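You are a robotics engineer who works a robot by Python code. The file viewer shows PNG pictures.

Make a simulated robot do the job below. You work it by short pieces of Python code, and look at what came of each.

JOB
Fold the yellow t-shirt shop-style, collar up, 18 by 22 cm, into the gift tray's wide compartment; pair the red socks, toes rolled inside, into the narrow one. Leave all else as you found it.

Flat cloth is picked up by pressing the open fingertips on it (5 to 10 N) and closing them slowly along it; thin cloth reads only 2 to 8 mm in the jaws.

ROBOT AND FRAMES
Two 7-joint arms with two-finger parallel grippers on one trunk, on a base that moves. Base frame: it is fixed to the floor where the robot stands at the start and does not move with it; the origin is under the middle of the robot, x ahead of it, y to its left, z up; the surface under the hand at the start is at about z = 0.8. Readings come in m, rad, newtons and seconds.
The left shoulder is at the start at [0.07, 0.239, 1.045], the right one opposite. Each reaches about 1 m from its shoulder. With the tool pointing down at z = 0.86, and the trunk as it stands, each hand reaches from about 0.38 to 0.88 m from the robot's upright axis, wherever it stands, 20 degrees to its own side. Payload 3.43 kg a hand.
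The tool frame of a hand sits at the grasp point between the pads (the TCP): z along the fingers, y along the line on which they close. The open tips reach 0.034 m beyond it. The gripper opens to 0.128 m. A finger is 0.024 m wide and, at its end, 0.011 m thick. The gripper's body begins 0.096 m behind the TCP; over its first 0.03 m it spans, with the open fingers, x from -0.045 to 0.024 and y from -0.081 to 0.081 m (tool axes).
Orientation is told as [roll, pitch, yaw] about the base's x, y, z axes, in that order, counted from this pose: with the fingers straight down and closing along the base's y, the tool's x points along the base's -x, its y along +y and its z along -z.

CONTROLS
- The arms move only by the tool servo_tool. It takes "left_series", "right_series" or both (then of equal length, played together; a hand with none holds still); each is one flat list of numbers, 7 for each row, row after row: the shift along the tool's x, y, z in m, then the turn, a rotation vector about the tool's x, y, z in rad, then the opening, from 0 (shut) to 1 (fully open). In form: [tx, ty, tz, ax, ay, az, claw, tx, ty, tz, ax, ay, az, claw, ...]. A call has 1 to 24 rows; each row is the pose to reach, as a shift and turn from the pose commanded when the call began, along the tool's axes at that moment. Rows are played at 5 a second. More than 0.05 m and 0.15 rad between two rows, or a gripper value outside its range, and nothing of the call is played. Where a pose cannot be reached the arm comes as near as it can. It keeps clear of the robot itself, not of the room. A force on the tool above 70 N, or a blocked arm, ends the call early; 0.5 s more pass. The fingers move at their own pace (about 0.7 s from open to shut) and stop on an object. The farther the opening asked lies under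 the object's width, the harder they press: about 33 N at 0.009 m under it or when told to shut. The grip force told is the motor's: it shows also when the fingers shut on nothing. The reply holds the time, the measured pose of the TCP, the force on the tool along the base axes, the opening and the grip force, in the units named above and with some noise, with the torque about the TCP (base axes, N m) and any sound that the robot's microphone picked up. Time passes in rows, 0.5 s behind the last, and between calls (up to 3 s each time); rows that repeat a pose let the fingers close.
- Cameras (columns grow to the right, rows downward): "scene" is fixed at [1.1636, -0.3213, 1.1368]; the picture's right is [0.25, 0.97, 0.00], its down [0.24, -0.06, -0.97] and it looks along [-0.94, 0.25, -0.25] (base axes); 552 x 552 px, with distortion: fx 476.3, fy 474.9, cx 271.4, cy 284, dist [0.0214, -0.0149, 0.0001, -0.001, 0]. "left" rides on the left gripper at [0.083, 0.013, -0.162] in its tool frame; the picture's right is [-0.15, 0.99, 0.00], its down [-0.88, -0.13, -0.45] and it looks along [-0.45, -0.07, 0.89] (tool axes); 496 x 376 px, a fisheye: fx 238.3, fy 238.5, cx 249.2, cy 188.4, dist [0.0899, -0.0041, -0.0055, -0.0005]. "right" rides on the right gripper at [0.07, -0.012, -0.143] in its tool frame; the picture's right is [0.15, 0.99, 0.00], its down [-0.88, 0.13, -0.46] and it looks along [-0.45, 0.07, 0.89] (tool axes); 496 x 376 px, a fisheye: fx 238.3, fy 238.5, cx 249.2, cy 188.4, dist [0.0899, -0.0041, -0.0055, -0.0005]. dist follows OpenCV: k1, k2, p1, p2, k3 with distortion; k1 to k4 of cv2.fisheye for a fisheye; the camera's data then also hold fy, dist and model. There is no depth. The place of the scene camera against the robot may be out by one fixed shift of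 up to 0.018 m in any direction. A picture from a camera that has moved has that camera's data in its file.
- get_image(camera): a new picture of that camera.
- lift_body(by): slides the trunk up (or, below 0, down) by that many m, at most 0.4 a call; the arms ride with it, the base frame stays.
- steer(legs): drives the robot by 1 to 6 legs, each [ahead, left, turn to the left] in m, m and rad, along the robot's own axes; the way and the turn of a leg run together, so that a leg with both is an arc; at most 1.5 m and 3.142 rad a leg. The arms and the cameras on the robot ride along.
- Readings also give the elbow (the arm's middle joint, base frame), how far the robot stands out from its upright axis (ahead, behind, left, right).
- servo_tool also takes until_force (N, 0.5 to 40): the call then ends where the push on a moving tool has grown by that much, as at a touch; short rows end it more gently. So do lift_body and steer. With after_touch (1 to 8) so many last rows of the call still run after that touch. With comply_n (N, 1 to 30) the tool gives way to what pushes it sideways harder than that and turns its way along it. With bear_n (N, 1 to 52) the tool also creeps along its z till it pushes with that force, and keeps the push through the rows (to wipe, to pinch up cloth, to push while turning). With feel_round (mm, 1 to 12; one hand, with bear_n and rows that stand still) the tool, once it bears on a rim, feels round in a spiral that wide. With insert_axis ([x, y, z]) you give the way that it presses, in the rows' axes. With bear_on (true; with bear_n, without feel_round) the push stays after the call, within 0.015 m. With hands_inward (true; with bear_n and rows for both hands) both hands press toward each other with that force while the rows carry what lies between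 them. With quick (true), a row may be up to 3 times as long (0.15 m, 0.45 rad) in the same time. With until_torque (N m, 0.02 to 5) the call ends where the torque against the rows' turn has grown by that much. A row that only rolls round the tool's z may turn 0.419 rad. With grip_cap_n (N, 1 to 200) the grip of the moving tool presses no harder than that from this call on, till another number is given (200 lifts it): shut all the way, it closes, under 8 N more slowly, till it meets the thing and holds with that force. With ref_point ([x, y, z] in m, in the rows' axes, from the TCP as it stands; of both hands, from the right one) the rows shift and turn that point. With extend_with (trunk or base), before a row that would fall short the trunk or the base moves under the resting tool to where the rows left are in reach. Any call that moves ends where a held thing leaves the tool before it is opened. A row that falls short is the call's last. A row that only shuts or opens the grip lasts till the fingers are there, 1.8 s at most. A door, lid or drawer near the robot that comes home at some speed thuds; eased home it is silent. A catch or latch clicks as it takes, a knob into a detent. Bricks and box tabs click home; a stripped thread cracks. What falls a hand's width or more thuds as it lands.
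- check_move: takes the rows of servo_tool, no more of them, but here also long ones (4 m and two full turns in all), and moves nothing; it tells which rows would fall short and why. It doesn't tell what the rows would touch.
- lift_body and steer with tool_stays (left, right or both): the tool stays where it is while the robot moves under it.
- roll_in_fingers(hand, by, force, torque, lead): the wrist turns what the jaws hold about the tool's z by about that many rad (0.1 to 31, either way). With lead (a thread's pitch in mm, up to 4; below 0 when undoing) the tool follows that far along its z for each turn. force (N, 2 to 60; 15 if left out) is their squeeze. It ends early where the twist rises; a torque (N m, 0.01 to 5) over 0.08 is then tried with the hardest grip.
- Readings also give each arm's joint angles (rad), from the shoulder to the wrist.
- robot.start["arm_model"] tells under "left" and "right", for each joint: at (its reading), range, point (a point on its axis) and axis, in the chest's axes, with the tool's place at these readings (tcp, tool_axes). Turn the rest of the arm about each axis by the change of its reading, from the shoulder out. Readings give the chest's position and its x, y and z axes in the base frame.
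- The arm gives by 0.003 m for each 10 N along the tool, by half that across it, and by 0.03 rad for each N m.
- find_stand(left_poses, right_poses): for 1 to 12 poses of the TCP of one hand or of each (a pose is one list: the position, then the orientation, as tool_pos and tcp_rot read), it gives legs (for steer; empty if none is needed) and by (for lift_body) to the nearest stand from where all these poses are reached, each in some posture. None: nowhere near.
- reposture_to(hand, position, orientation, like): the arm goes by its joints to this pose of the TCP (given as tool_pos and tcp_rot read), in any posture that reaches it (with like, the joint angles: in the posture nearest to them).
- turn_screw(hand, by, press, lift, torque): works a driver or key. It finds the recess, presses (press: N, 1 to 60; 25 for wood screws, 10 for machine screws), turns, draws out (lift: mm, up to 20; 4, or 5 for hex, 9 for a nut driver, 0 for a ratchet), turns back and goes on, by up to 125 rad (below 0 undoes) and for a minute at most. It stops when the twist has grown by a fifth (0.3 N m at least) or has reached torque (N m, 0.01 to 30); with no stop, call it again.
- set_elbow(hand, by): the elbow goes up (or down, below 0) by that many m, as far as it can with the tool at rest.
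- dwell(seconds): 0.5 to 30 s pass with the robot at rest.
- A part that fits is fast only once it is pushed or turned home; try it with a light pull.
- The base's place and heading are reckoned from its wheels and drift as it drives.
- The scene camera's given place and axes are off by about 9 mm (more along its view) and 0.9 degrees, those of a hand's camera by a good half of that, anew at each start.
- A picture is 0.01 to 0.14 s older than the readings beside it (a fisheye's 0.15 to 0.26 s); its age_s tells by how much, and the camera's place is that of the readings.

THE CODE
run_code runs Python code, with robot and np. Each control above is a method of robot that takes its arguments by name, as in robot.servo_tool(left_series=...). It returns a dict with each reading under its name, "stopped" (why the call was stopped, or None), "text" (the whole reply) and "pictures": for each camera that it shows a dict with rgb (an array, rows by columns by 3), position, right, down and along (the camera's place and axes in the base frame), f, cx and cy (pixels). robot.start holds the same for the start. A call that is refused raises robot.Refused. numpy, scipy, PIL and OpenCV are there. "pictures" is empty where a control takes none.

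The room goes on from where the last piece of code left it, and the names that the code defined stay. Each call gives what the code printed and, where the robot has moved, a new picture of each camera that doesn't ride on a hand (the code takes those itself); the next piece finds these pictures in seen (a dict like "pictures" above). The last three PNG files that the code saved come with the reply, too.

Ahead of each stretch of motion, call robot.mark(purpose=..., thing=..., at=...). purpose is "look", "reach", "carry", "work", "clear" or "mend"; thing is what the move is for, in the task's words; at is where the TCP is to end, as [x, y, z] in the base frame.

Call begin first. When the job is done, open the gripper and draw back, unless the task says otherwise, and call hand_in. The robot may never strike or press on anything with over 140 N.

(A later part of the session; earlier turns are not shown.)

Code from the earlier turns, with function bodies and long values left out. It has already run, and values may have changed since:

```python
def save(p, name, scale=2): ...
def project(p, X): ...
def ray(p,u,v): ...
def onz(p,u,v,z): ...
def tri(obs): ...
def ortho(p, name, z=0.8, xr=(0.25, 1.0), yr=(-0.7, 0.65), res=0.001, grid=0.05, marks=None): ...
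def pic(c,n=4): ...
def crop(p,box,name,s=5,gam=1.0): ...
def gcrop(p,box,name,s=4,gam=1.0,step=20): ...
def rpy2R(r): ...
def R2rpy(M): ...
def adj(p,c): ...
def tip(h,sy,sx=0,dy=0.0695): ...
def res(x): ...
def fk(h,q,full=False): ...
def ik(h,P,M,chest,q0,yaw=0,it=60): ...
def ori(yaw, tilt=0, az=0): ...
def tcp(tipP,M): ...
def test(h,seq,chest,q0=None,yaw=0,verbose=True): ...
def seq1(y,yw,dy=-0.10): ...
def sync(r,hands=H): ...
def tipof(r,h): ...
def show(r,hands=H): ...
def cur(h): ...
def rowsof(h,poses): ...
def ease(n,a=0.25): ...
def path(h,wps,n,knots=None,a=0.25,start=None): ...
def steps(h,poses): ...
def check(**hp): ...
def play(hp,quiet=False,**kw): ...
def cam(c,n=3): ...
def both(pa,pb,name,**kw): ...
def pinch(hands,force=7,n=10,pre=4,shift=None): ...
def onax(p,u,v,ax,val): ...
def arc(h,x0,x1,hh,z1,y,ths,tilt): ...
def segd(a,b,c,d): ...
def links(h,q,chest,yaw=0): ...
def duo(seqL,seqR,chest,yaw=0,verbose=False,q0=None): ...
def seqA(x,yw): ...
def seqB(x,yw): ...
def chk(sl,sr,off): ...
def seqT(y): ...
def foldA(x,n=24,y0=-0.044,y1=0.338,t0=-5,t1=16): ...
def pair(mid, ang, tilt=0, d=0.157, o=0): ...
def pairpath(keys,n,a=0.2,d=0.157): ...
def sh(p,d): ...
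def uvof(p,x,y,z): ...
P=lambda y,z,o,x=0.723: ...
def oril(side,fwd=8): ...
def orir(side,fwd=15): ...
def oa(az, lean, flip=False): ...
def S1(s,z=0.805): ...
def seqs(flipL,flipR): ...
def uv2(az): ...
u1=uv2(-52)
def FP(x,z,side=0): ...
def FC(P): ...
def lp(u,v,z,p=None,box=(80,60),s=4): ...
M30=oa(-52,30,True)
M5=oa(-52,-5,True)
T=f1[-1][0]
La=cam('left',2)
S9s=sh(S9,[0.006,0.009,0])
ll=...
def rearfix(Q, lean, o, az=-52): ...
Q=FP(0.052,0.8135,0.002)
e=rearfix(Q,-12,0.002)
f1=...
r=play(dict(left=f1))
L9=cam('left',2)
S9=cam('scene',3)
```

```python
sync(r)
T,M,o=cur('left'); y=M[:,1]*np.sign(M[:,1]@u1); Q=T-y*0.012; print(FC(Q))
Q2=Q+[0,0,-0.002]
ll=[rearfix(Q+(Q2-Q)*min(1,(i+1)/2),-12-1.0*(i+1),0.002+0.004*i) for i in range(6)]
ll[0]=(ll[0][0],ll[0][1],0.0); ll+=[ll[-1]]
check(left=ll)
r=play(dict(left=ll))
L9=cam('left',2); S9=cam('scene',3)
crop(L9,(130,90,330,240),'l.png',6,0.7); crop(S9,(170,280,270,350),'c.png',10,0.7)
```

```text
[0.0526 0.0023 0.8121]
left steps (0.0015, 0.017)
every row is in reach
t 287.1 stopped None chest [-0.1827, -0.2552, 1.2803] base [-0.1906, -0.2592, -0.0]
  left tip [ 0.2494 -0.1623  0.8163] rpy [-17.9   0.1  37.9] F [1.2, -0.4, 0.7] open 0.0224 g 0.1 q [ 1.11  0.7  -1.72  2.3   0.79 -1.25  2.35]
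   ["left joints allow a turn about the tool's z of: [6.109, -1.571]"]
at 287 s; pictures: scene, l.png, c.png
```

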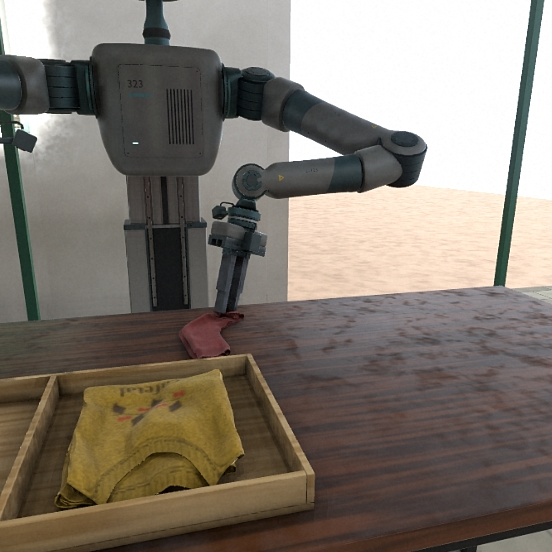

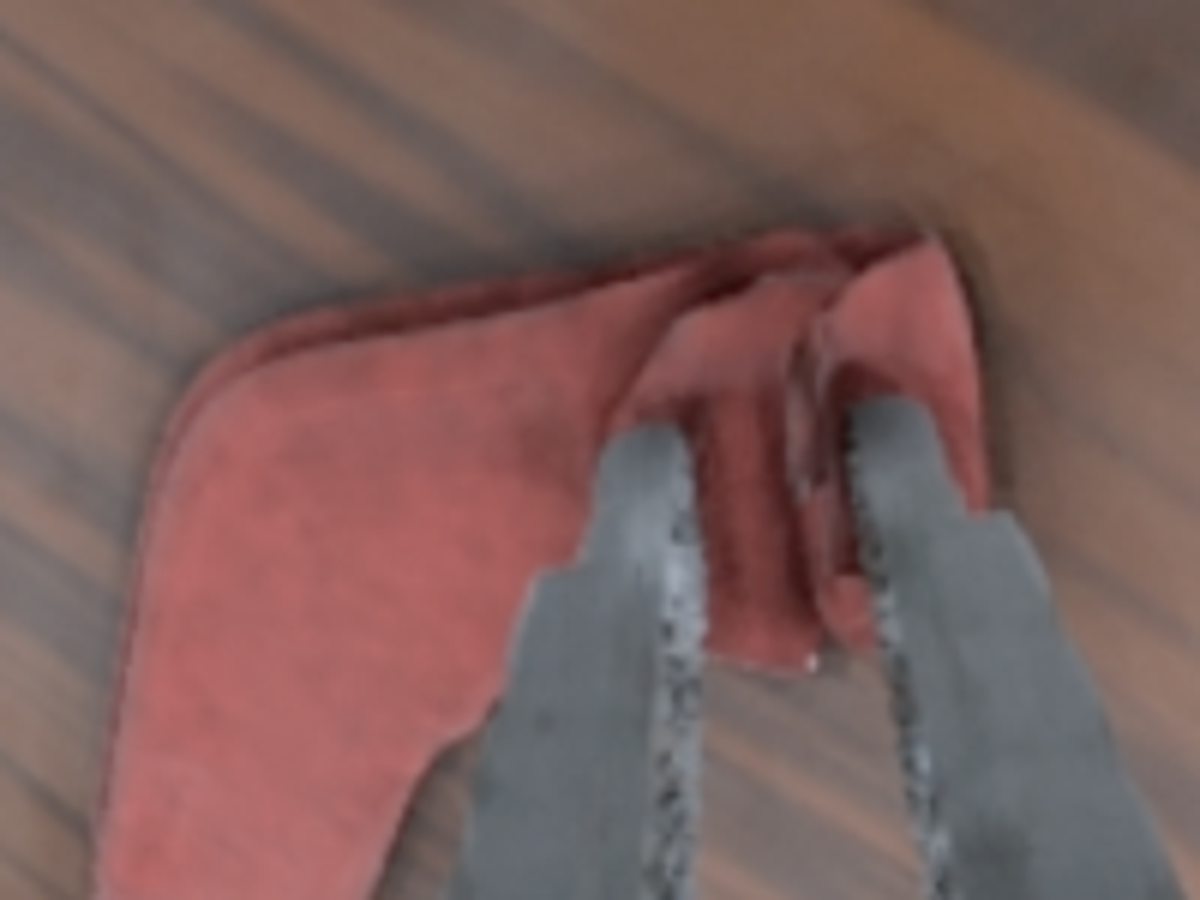

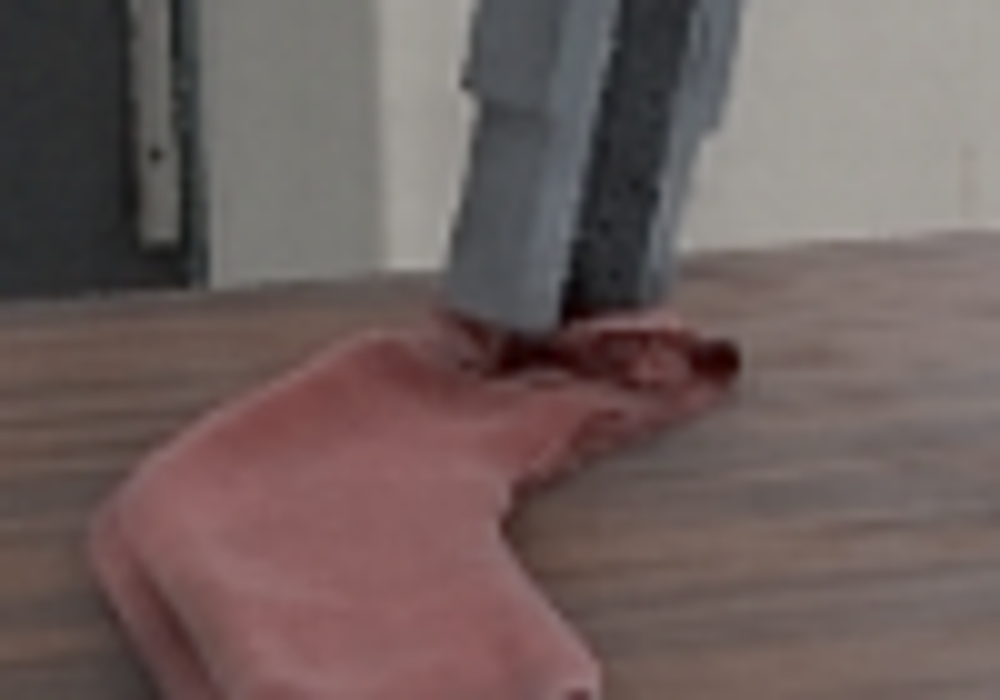

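```python
sync(r)
def frontfix(Q,lean,o,az=-52):
    # pose with the front finger's inner tip edge at Q
    M=oa(az,lean,True); y=M[:,1]*np.sign(M[:,1]@uv2(az)); return (np.array(Q)-y*o/2,M,o)
ll=path('left',[(FP(0.072,0.824,0.002),oa(-52,-14,True),0.018),(FP(0.062,0.825,0.002),oa(-52,-4,True),0.004),(FP(0.063,0.812,0.002),oa(-52,4,True),0.004)],9,knots=[0,0.3,0.65,1])
check(left=ll)
r=play(dict(left=ll))
L9=cam('left',2); S9=cam('scene',3)
crop(L9,(130,90,330,240),'l.png',6,0.7); crop(S9,(170,280,270,350),'c.png',10,0.7)
```

```text
left steps (0.0059, 0.068)
every row is in reach
t 289.3 stopped None chest [-0.1823, -0.2556, 1.28] base [-0.1906, -0.2592, -0.0]
  left tip [ 0.2427 -0.1536  0.8121] rpy [ 3.6  0.  38. ] F [0.7, -1.2, 1.8] open 0.0044 g 0.1 q [ 1.23  0.51 -1.75  2.1   1.17 -1.48  2.31]
   ["left joints allow a turn about the tool's z of: [5.585, -0.873]"]
at 289 s; pictures: scene, l.png, c.png
```

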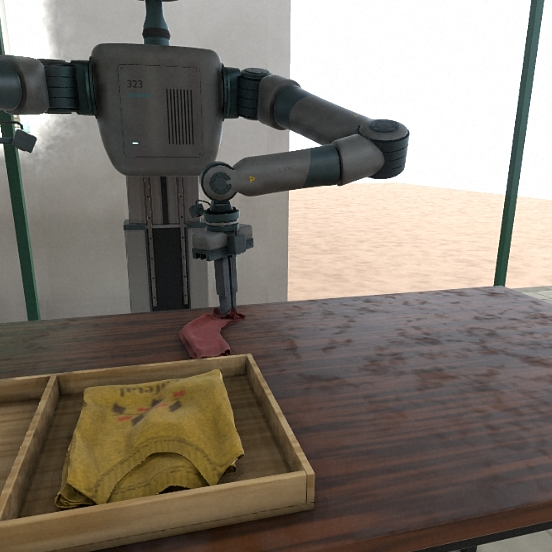

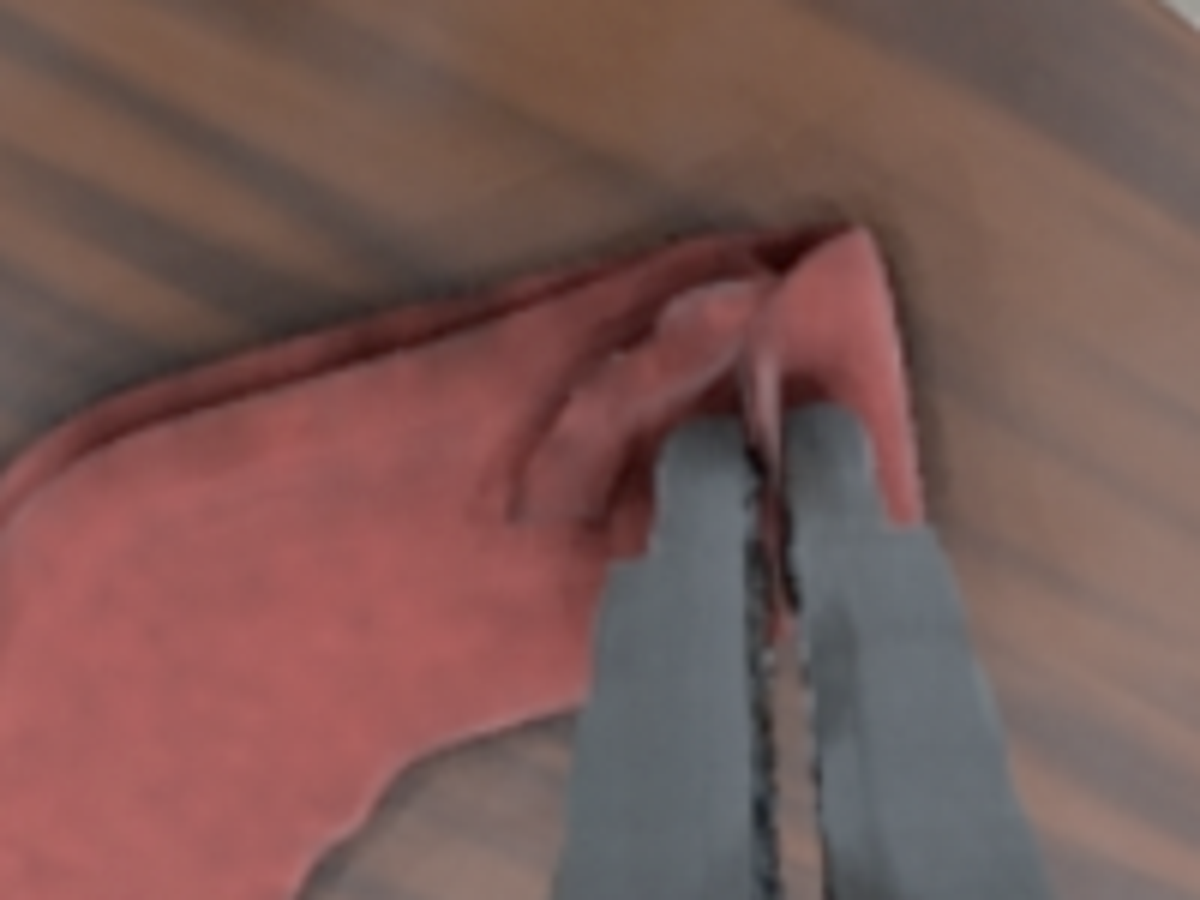

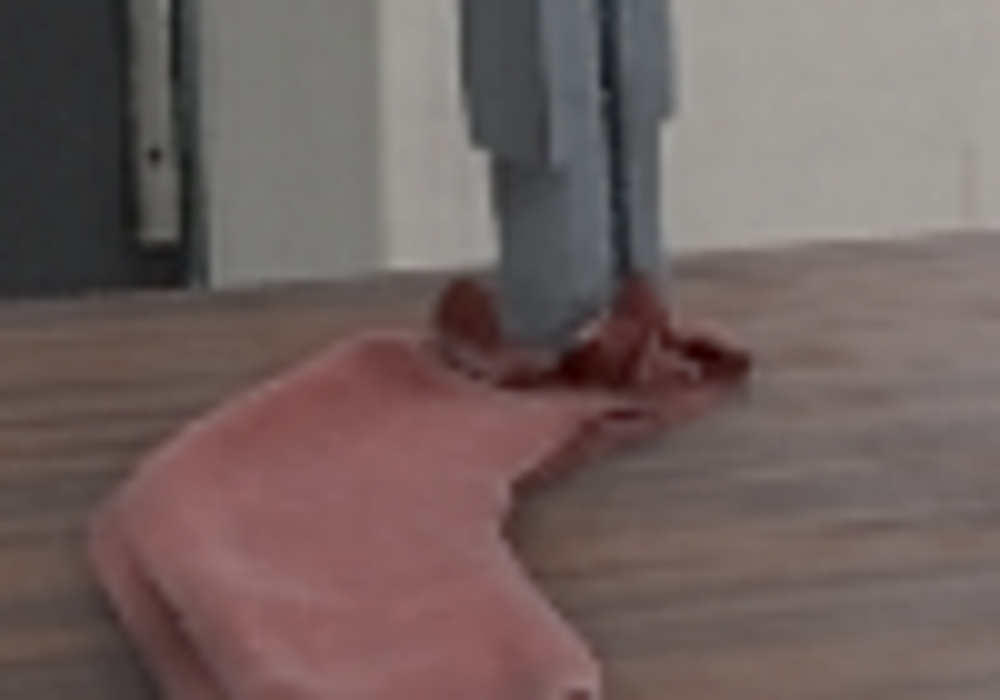

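```python
sync(r)
ll=path('left',[(FP(0.065,0.820,0.002),oa(-52,3,True),0.010),(FP(0.063,0.838,0.002),oa(-52,0,True),0.014)],6)
r=play(dict(left=ll))
L9=cam('left',2); S9=cam('scene',3)
crop(L9,(130,90,330,240),'l.png',6,0.7); crop(S9,(170,280,270,350),'c.png',10,0.7)
```

```text
t 290.9 stopped None chest [-0.1824, -0.2555, 1.28] base [-0.1906, -0.2592, -0.0]
  left tip [ 0.2429 -0.1542  0.8371] rpy [ 0.1  0.  37.9] F [0.5, -0.8, 0.3] open 0.0133 g 0.1 q [ 1.25  0.55 -1.72  2.18  1.16 -1.48  2.33]
   ["left joints allow a turn about the tool's z of: [5.585, -0.698]"]
at 291 s; pictures: scene, l.png, c.png
```

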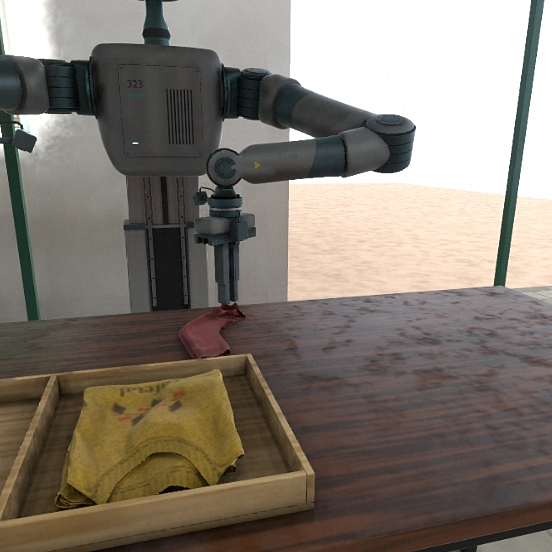

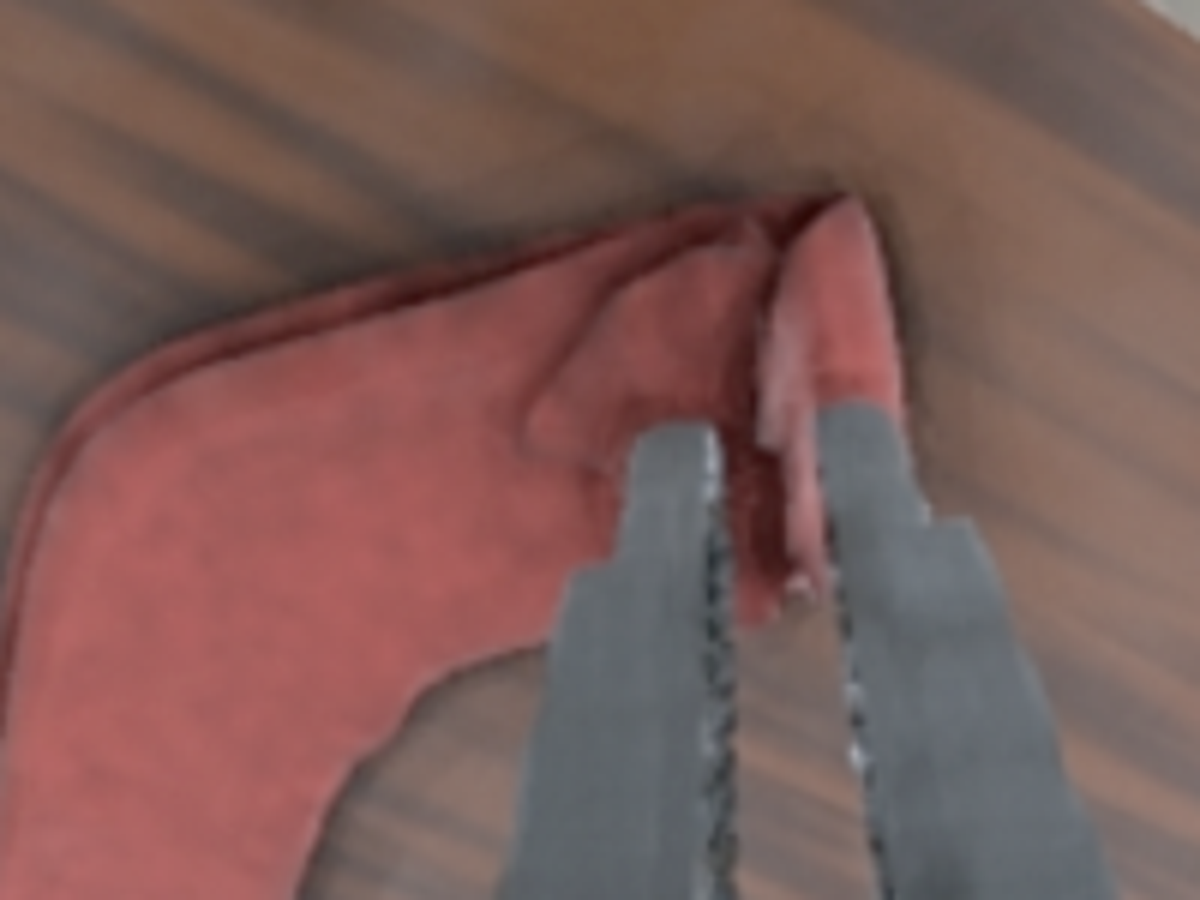

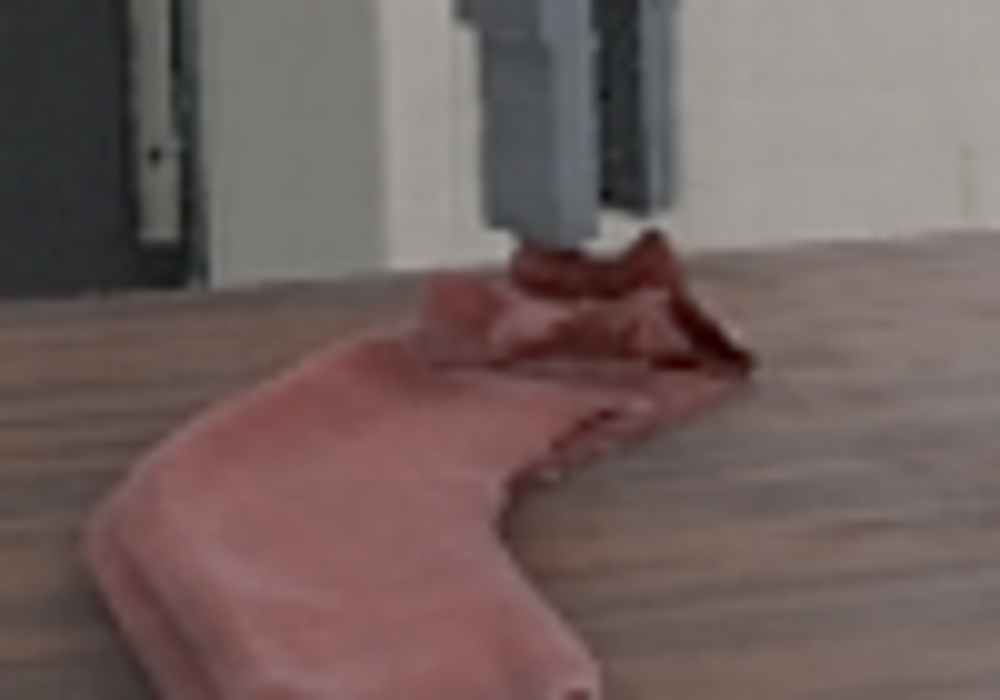

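```python
S9s=sh(S9,[0.006,0.009,0])
def lq(u,v,z): return lp(u,v,z,box=(130,90),s=6)
def sq(u,v,z): return FC(onz(S9s,170+u/10,280+v/10,z))
print('edge',lq(850,197,0.806),lq(902,400,0.806),'scene inst corner',sq(755,368,0.805))
print('upper horn',lq(527,430,0.814),'upper side',lq(610,290,0.818))
print('lip',FC(tri([(S9s,170+520/10,280+238/10),(L9,130+760/6,90+440/6)])[0]),FC(tri([(S9s,170+655/10,280+232/10),(L9,130+800/6,90+585/6)])[0]))
print('instep',lq(420,692,0.811),lq(365,755,0.811),'heel',lq(100,400,0.811),lq(30,490,0.811))
ortho(L9,'o.png',z=0.808,xr=(0.16,0.40),yr=(-0.30,-0.05),res=0.0003,grid=0.02,marks=[FP(x,0) for x in (0,0.02,0.04,0.06,0.08,0.1,0.12,0.14)])
```

```text
edge [ 0.043  -0.0349  0.806 ] [ 0.0381 -0.0005  0.806 ] scene inst corner [0.0434 0.0407 0.805 ]
upper horn [ 0.0985 -0.0068  0.814 ] upper side [ 0.0811 -0.0284  0.818 ]
lip [ 0.0622 -0.0059  0.829 ] [0.056  0.0205 0.8324]
instep [0.128  0.0398 0.811 ] [0.1415 0.0516 0.811 ] heel [ 0.1698 -0.0225  0.811 ] [ 0.1882 -0.0089  0.811 ]
at 291 s; pictures: o.png
```

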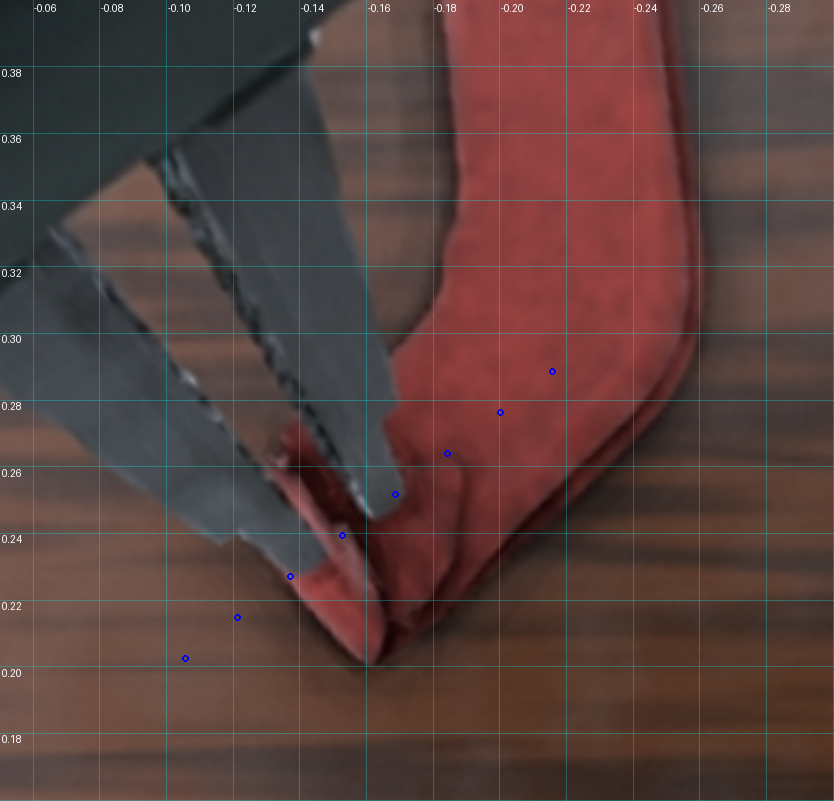

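```python
sync(r)
robot.mark(purpose='reach',thing='red socks',at=np.round(tcp(*frontfix(FP(0.06,0.809,0.004),-10,0.03,-47)[:2]),3).tolist())
w=[frontfix(FP(0.056,0.842,0.004),-4,0.022,-50),frontfix(FP(0.043,0.838,0.004),-8,0.03,-47),frontfix(FP(0.056,0.821,0.004),-10,0.03,-47),frontfix(FP(0.060,0.8095,0.004),-10,0.03,-47)]
ll=path('left',w,10)
check(left=ll)
r=play(dict(left=ll))
L9=cam('left',2); S9=cam('scene',3)
crop(L9,(130,90,330,240),'l.png',6,0.7); crop(S9,(170,280,270,350),'c.png',10,0.7)
```

```text
left steps (0.0115, 0.034)
every row is in reach
t 293.4 stopped None chest [-0.1826, -0.2553, 1.28] base [-0.1906, -0.2592, -0.0]
  left tip [ 0.232  -0.1394  0.8077] rpy [-9.8  0.  43. ] F [0.9, -0.8, 1.7] open 0.0302 g 0.1 q [ 1.14  0.68 -1.74  2.28  0.88 -1.36  2.44]
   ["left joints allow a turn about the tool's z of: [5.934, -1.222]"]
at 293 s; pictures: scene, l.png, c.png
```

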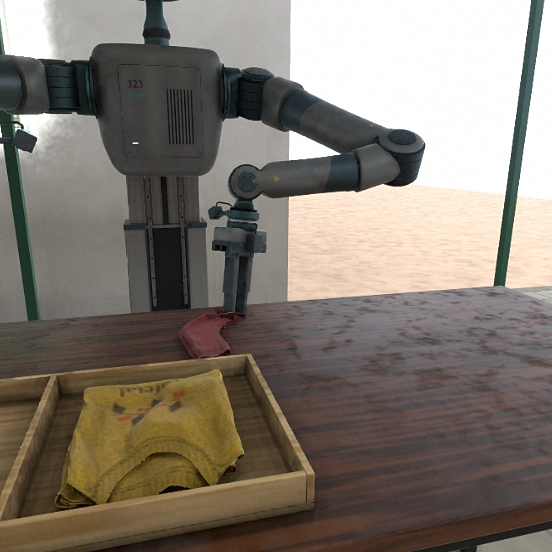

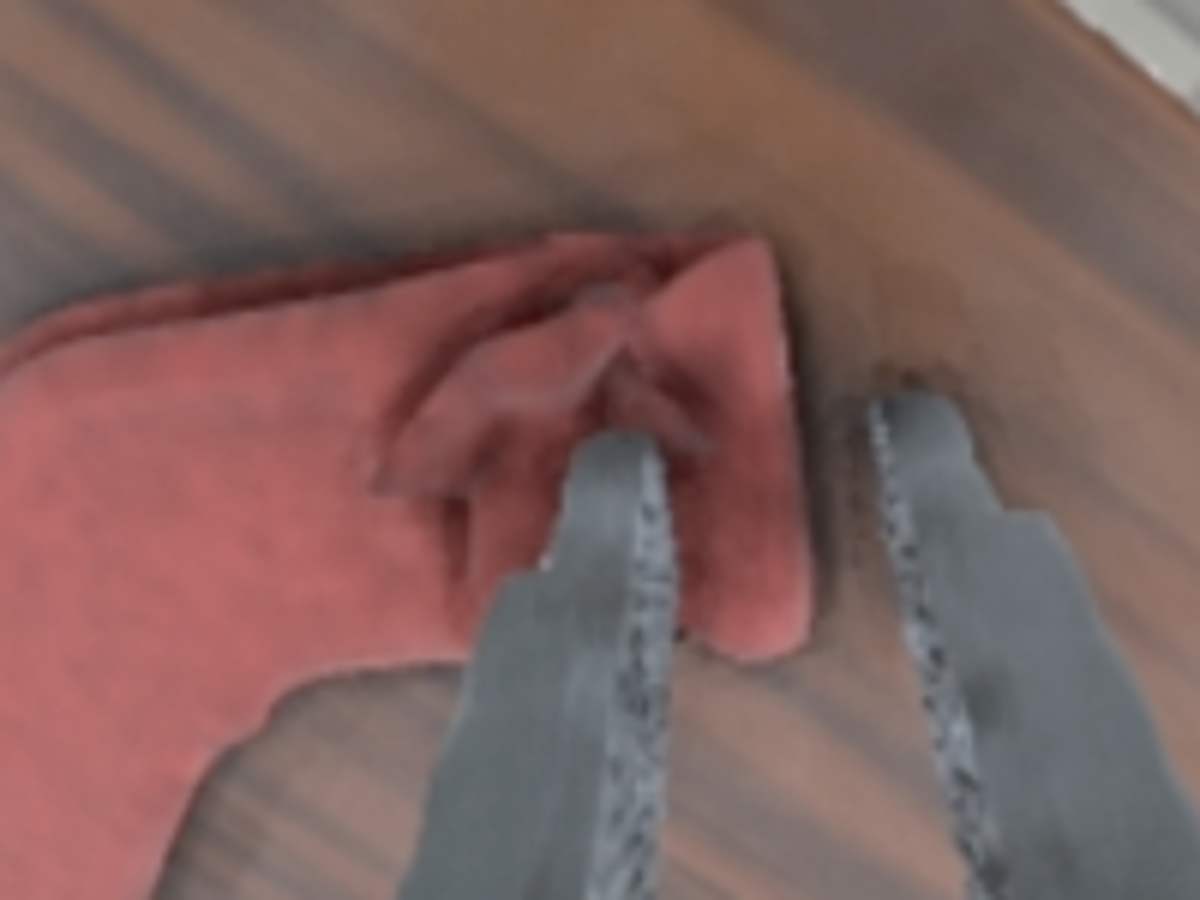

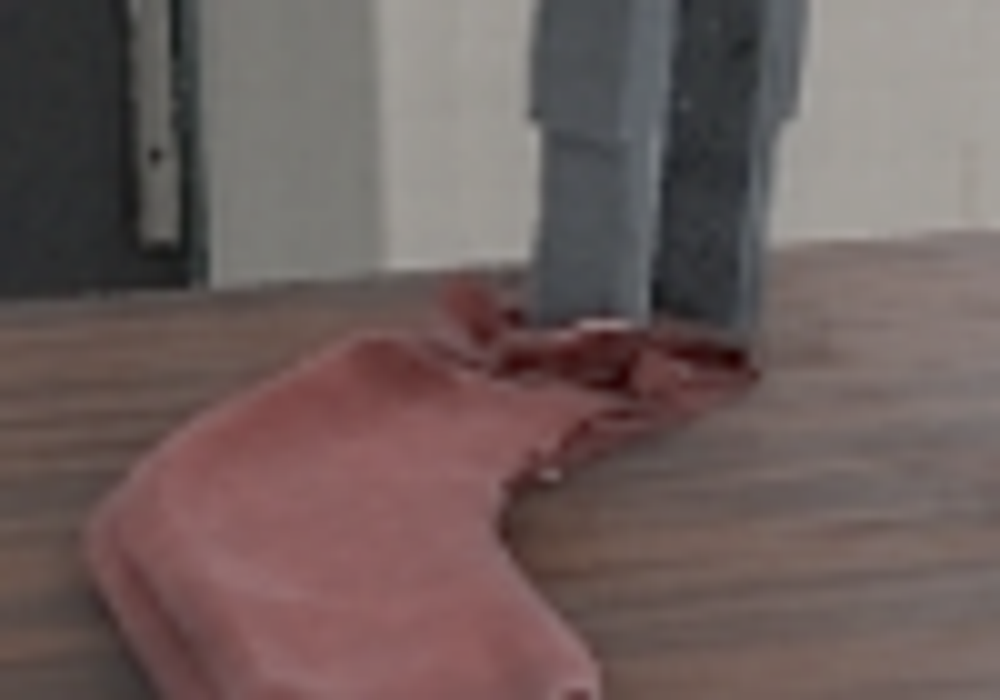

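```python
robot.mark(purpose='work',thing='red socks',at=np.round(tcp(FP(0.137,0.826,0.016),oa(-38,32,True)),3).tolist())
r=pinch(['left'],force=7,n=9,pre=3,shift=dict(left=0.013*uv2(-47)))
print(FC(tipof(r,'left')))
f1=path('left',[(FP(0.064,0.830,0.005),oa(-47,-4,True),0),(FP(0.078,0.850,0.007),oa(-45,6,True),0),(FP(0.100,0.858,0.010),oa(-43,16,True),0)],9)
check(left=f1)
if r['left_opening']>0.003:
    r=play(dict(left=f1))
L9=cam('left',2); S9=cam('scene',3)
crop(L9,(130,90,330,240),'l.png',6,0.7); crop(S9,(165,275,265,350),'c.png',10,0.7)
```

```text
t 296.3 stopped None chest [-0.1831, -0.2553, 1.28] base [-0.1906, -0.2592, -0.0]
  left tip [ 0.2411 -0.1491  0.8056] rpy [-10.1   0.3  43.1] F [-0.2, -0.3, 6.0] open 0.003 g 24.5 q [ 1.13  0.65 -1.73  2.25  0.9  -1.35  2.42]
   ["left joints allow a turn about the tool's z of: [5.934, -1.222]"]
[0.0582 0.0037 0.8056]
left steps (0.0133, 0.063)
every row is in reach
at 296 s; pictures: scene, l.png, c.png
```

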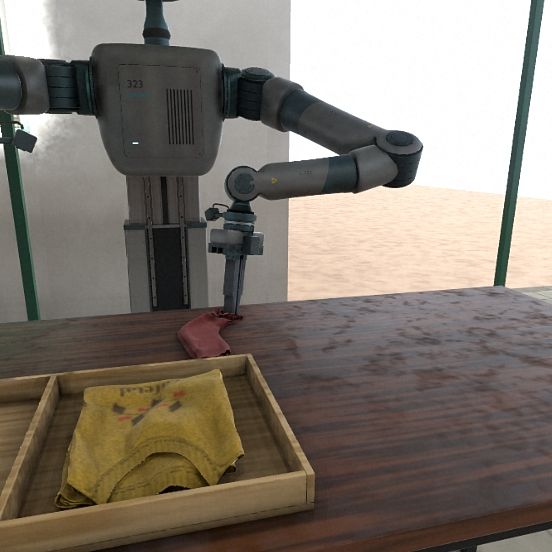

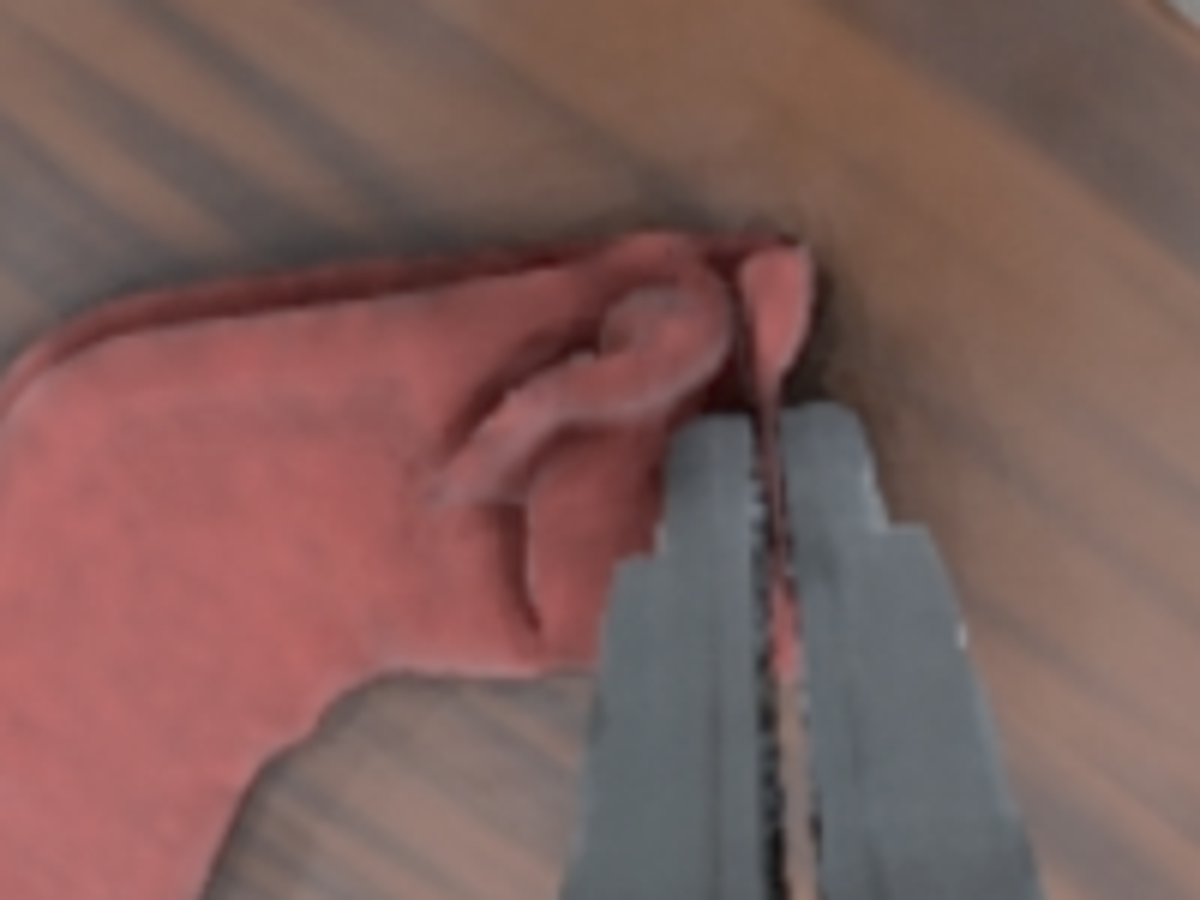

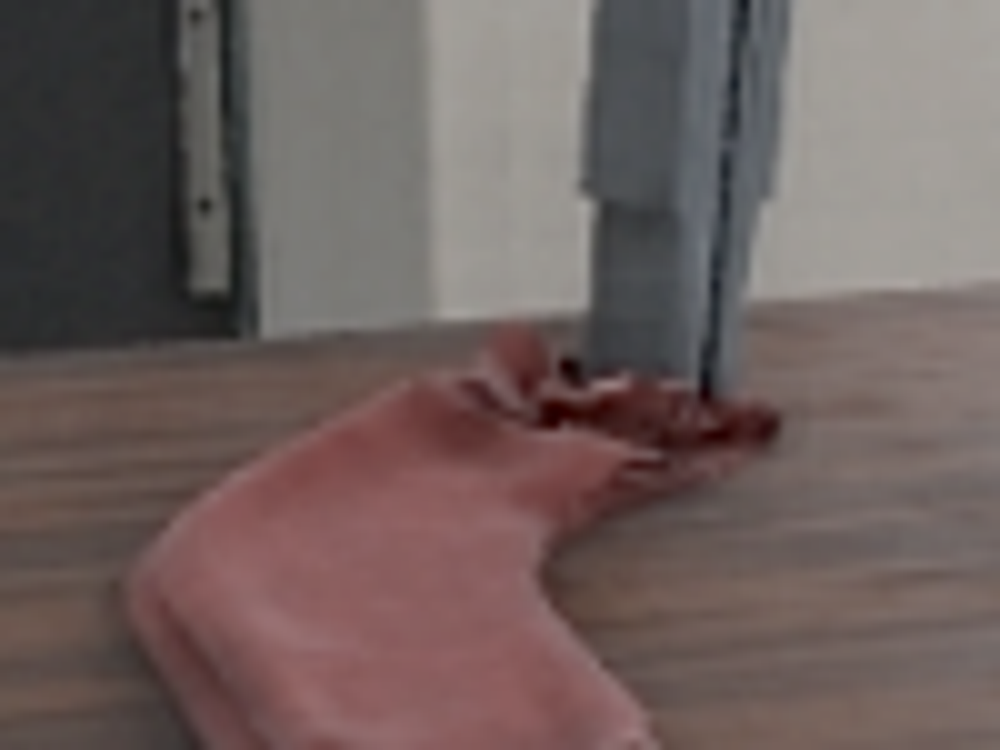

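```python
robot.mark(purpose='mend',thing='red socks',at=np.round(tcp(FP(0.075,0.807,0.005),oa(-47,-12,True)),3).tolist())
T,M,o=cur('left'); y=M[:,1]*np.sign(M[:,1]@u1); Q=T-y*0.0125+[0,0,0.003]; print(FC(Q))
K=[(-16,0.0),(-22,0.0),(-28,0.006),(-32,0.011),(-33,0.016),(-31,0.021),(-26,0.022),(-20,0.022),(-15,0.022),(-12,0.022)]
ll=[]
for i,(le,o) in enumerate(K):
    p=rearfix(Q+[0,0,0.0015 if 1<=i<=6 else 0],le,max(o,0.003),-47); ll.append((p[0],p[1],o))
check(left=ll)
r=play(dict(left=ll))
L9=cam('left',2); S9=cam('scene',3)
crop(L9,(130,90,330,240),'l.png',6,0.7); crop(S9,(165,275,265,350),'c.png',10,0.7)
```

```text
[0.0459 0.0026 0.8064]
left steps (0.0051, 0.105)
every row is in reach
t 298.8 stopped None chest [-0.1825, -0.2554, 1.2799] base [-0.1906, -0.2592, -0.0]
  left tip [ 0.2478 -0.1563  0.809 ] rpy [-11.9  -0.2  43.2] F [0.9, -0.8, 1.1] open 0.022 g 0.2 q [ 1.13  0.65 -1.72  2.26  0.87 -1.35  2.44]
   ["left joints allow a turn about the tool's z of: [6.109, -1.222]"]
at 299 s; pictures: scene, l.png, c.png
```

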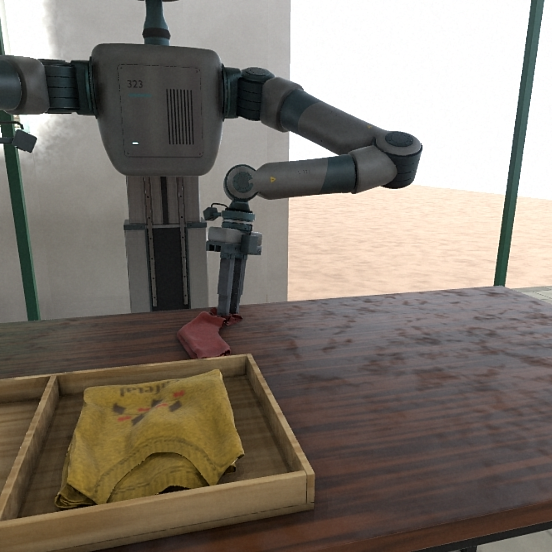

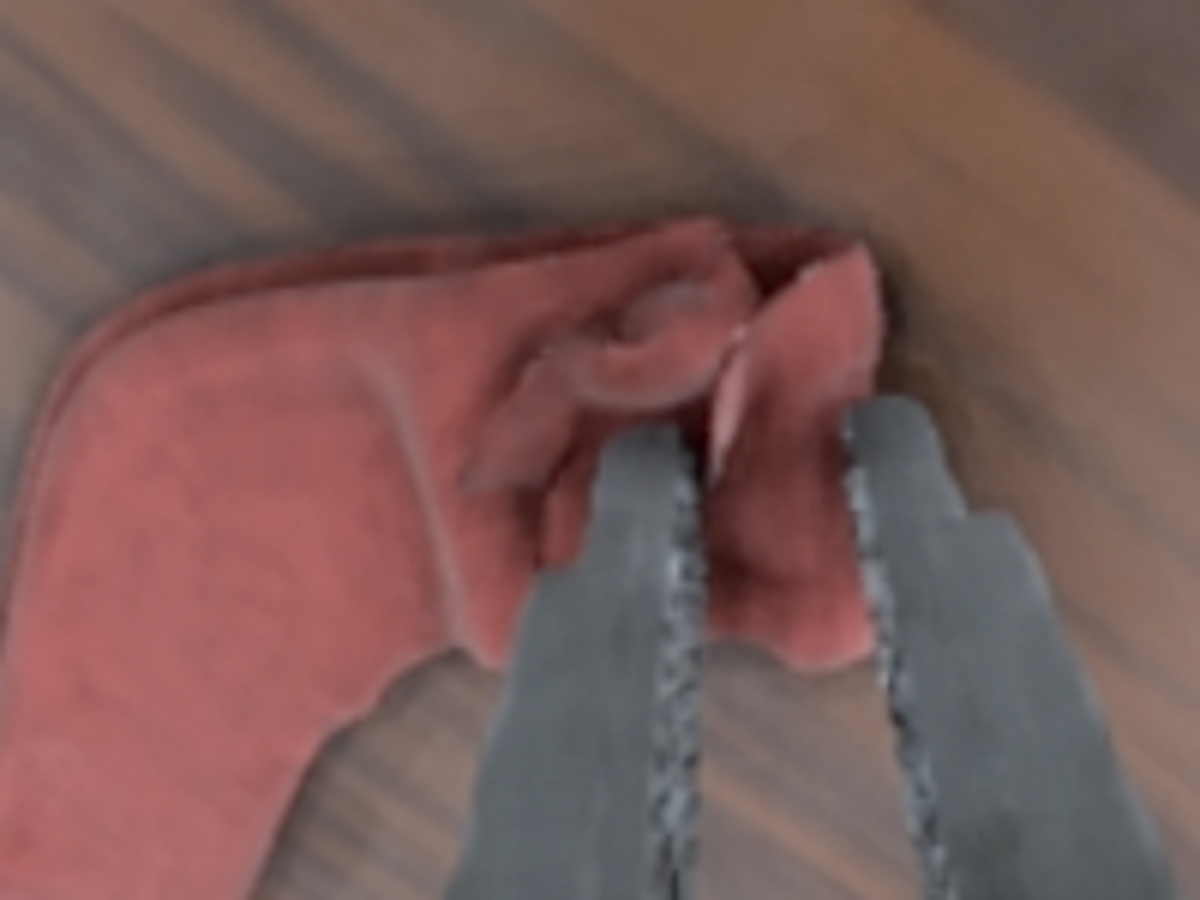

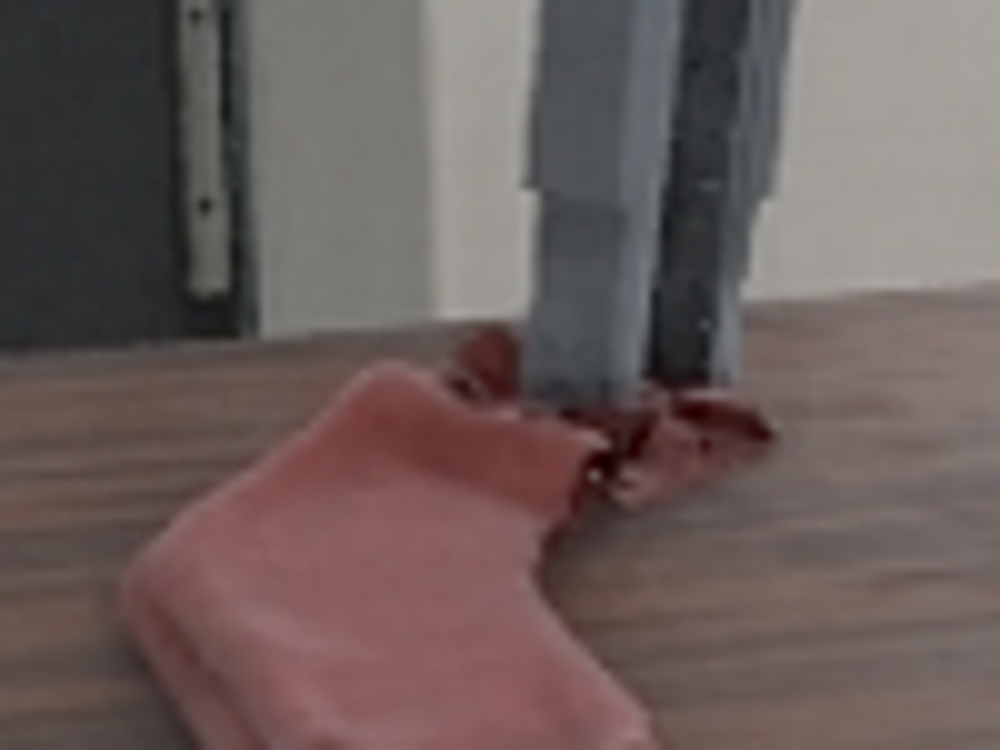

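```python
sync(r)
T,M,o=cur('left'); y=M[:,1]*np.sign(M[:,1]@u1); Q=T+y*0.011; print(FC(Q))
ll=[frontfix(Q+[0,0,-0.001],-10,0.027,-47),frontfix(Q+[0,0,-0.002],-9,0.032,-47),frontfix(Q+[0,0,-0.003],-9,0.032,-47)]
T,M,o=ll[-1]
r=play(dict(left=ll),quiet=True)
robot.mark(purpose='work',thing='red socks',at=np.round(tcp(FP(0.137,0.826,0.016),oa(-38,32,True)),3).tolist())
r=pinch(['left'],force=8,n=10,pre=3,shift=dict(left=0.007*uv2(-47)))
print(FC(tipof(r,'left')))
L9=cam('left',2); S9=cam('scene',3)
crop(L9,(130,90,330,240),'l.png',6,0.7); crop(S9,(165,275,265,350),'c.png',10,0.7)
```

```text
[0.0787 0.0054 0.8113]
t 308.5 stopped None chest [-0.1832, -0.2554, 1.2799] base [-0.1906, -0.2592, -0.0]
  left tip [ 0.249  -0.1575  0.8055] rpy [-9.  -0.2 42.8] F [0.2, 0.5, 8.2] open 0.0044 g 26.4 q [ 1.14  0.62 -1.72  2.22  0.92 -1.37  2.41]
   ["left joints allow a turn about the tool's z of: [5.934, -1.222]"]
[0.0697 0.0047 0.8055]
at 309 s; pictures: scene, l.png, c.png
```

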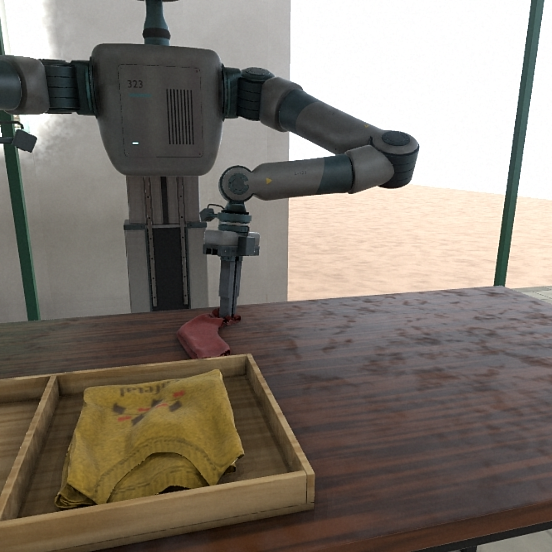

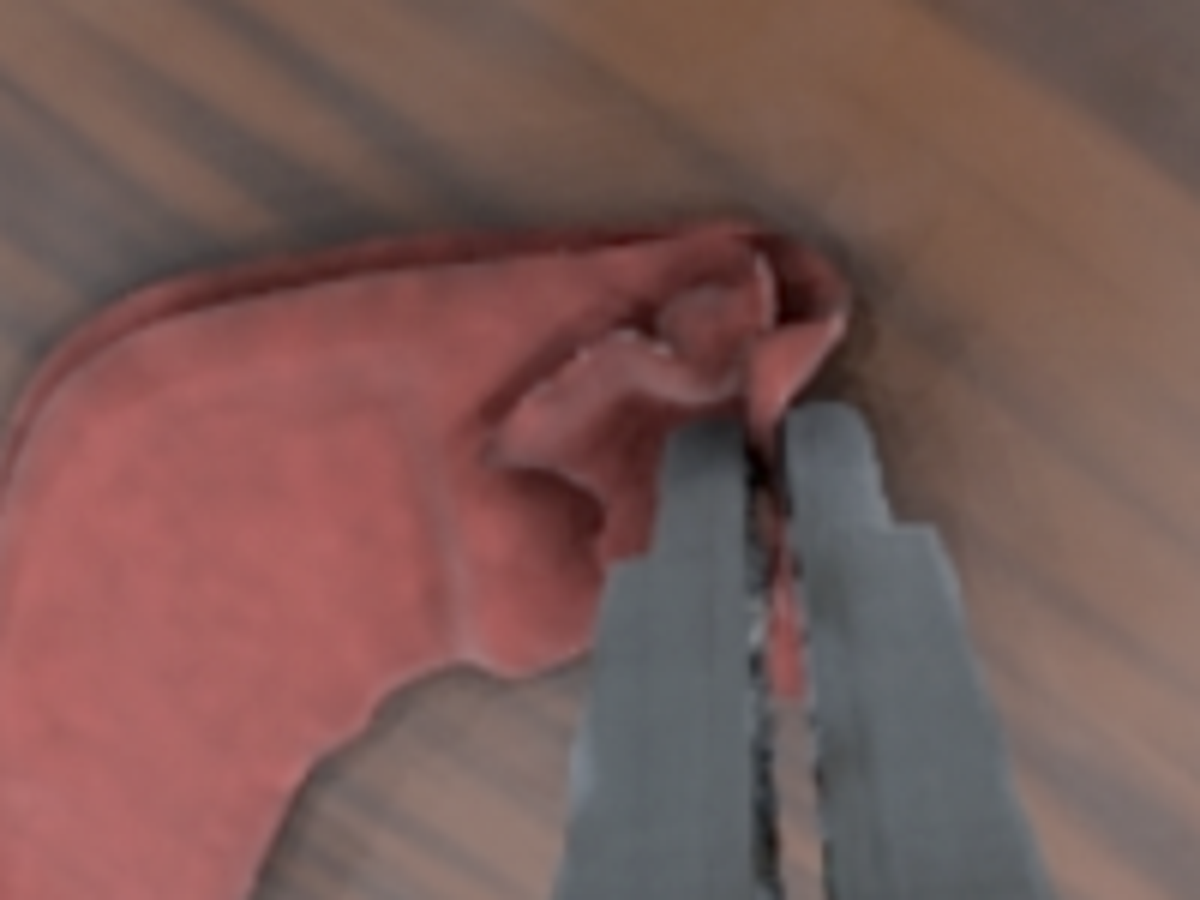

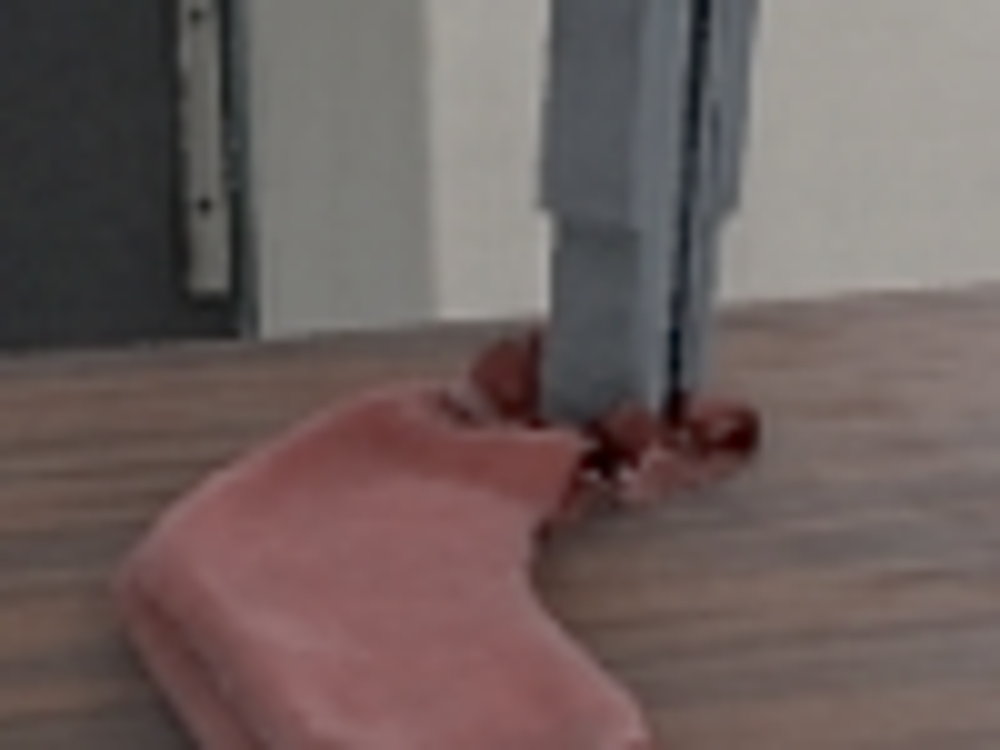

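```python
f1=path('left',[(FP(0.072,0.830,0.005),oa(-47,-4,True),0),(FP(0.083,0.850,0.007),oa(-45,5,True),0),(FP(0.100,0.860,0.010),oa(-43,13,True),0)],9)
check(left=f1)
r=play(dict(left=f1))
L9=cam('left',2); S9=cam('scene',3)
crop(L9,(130,90,330,240),'l.png',6,0.7); crop(S9,(165,275,265,350),'c.png',10,0.7)
```

```text
left steps (0.0131, 0.053)
every row is in reach
t 310.9 stopped None chest [-0.1821, -0.2558, 1.2796] base [-0.1906, -0.2592, -0.0]
  left tip [ 0.2725 -0.1788  0.8581] rpy [12.9  0.3 47.1] F [0.1, -1.5, 1.0] open 0.0042 g 25.9 q [ 1.3   0.38 -1.66  1.91  1.42 -1.63  2.37]
   ["left joints allow a turn about the tool's z of: [5.236, -0.698]"]
at 311 s; pictures: scene, l.png, c.png
```

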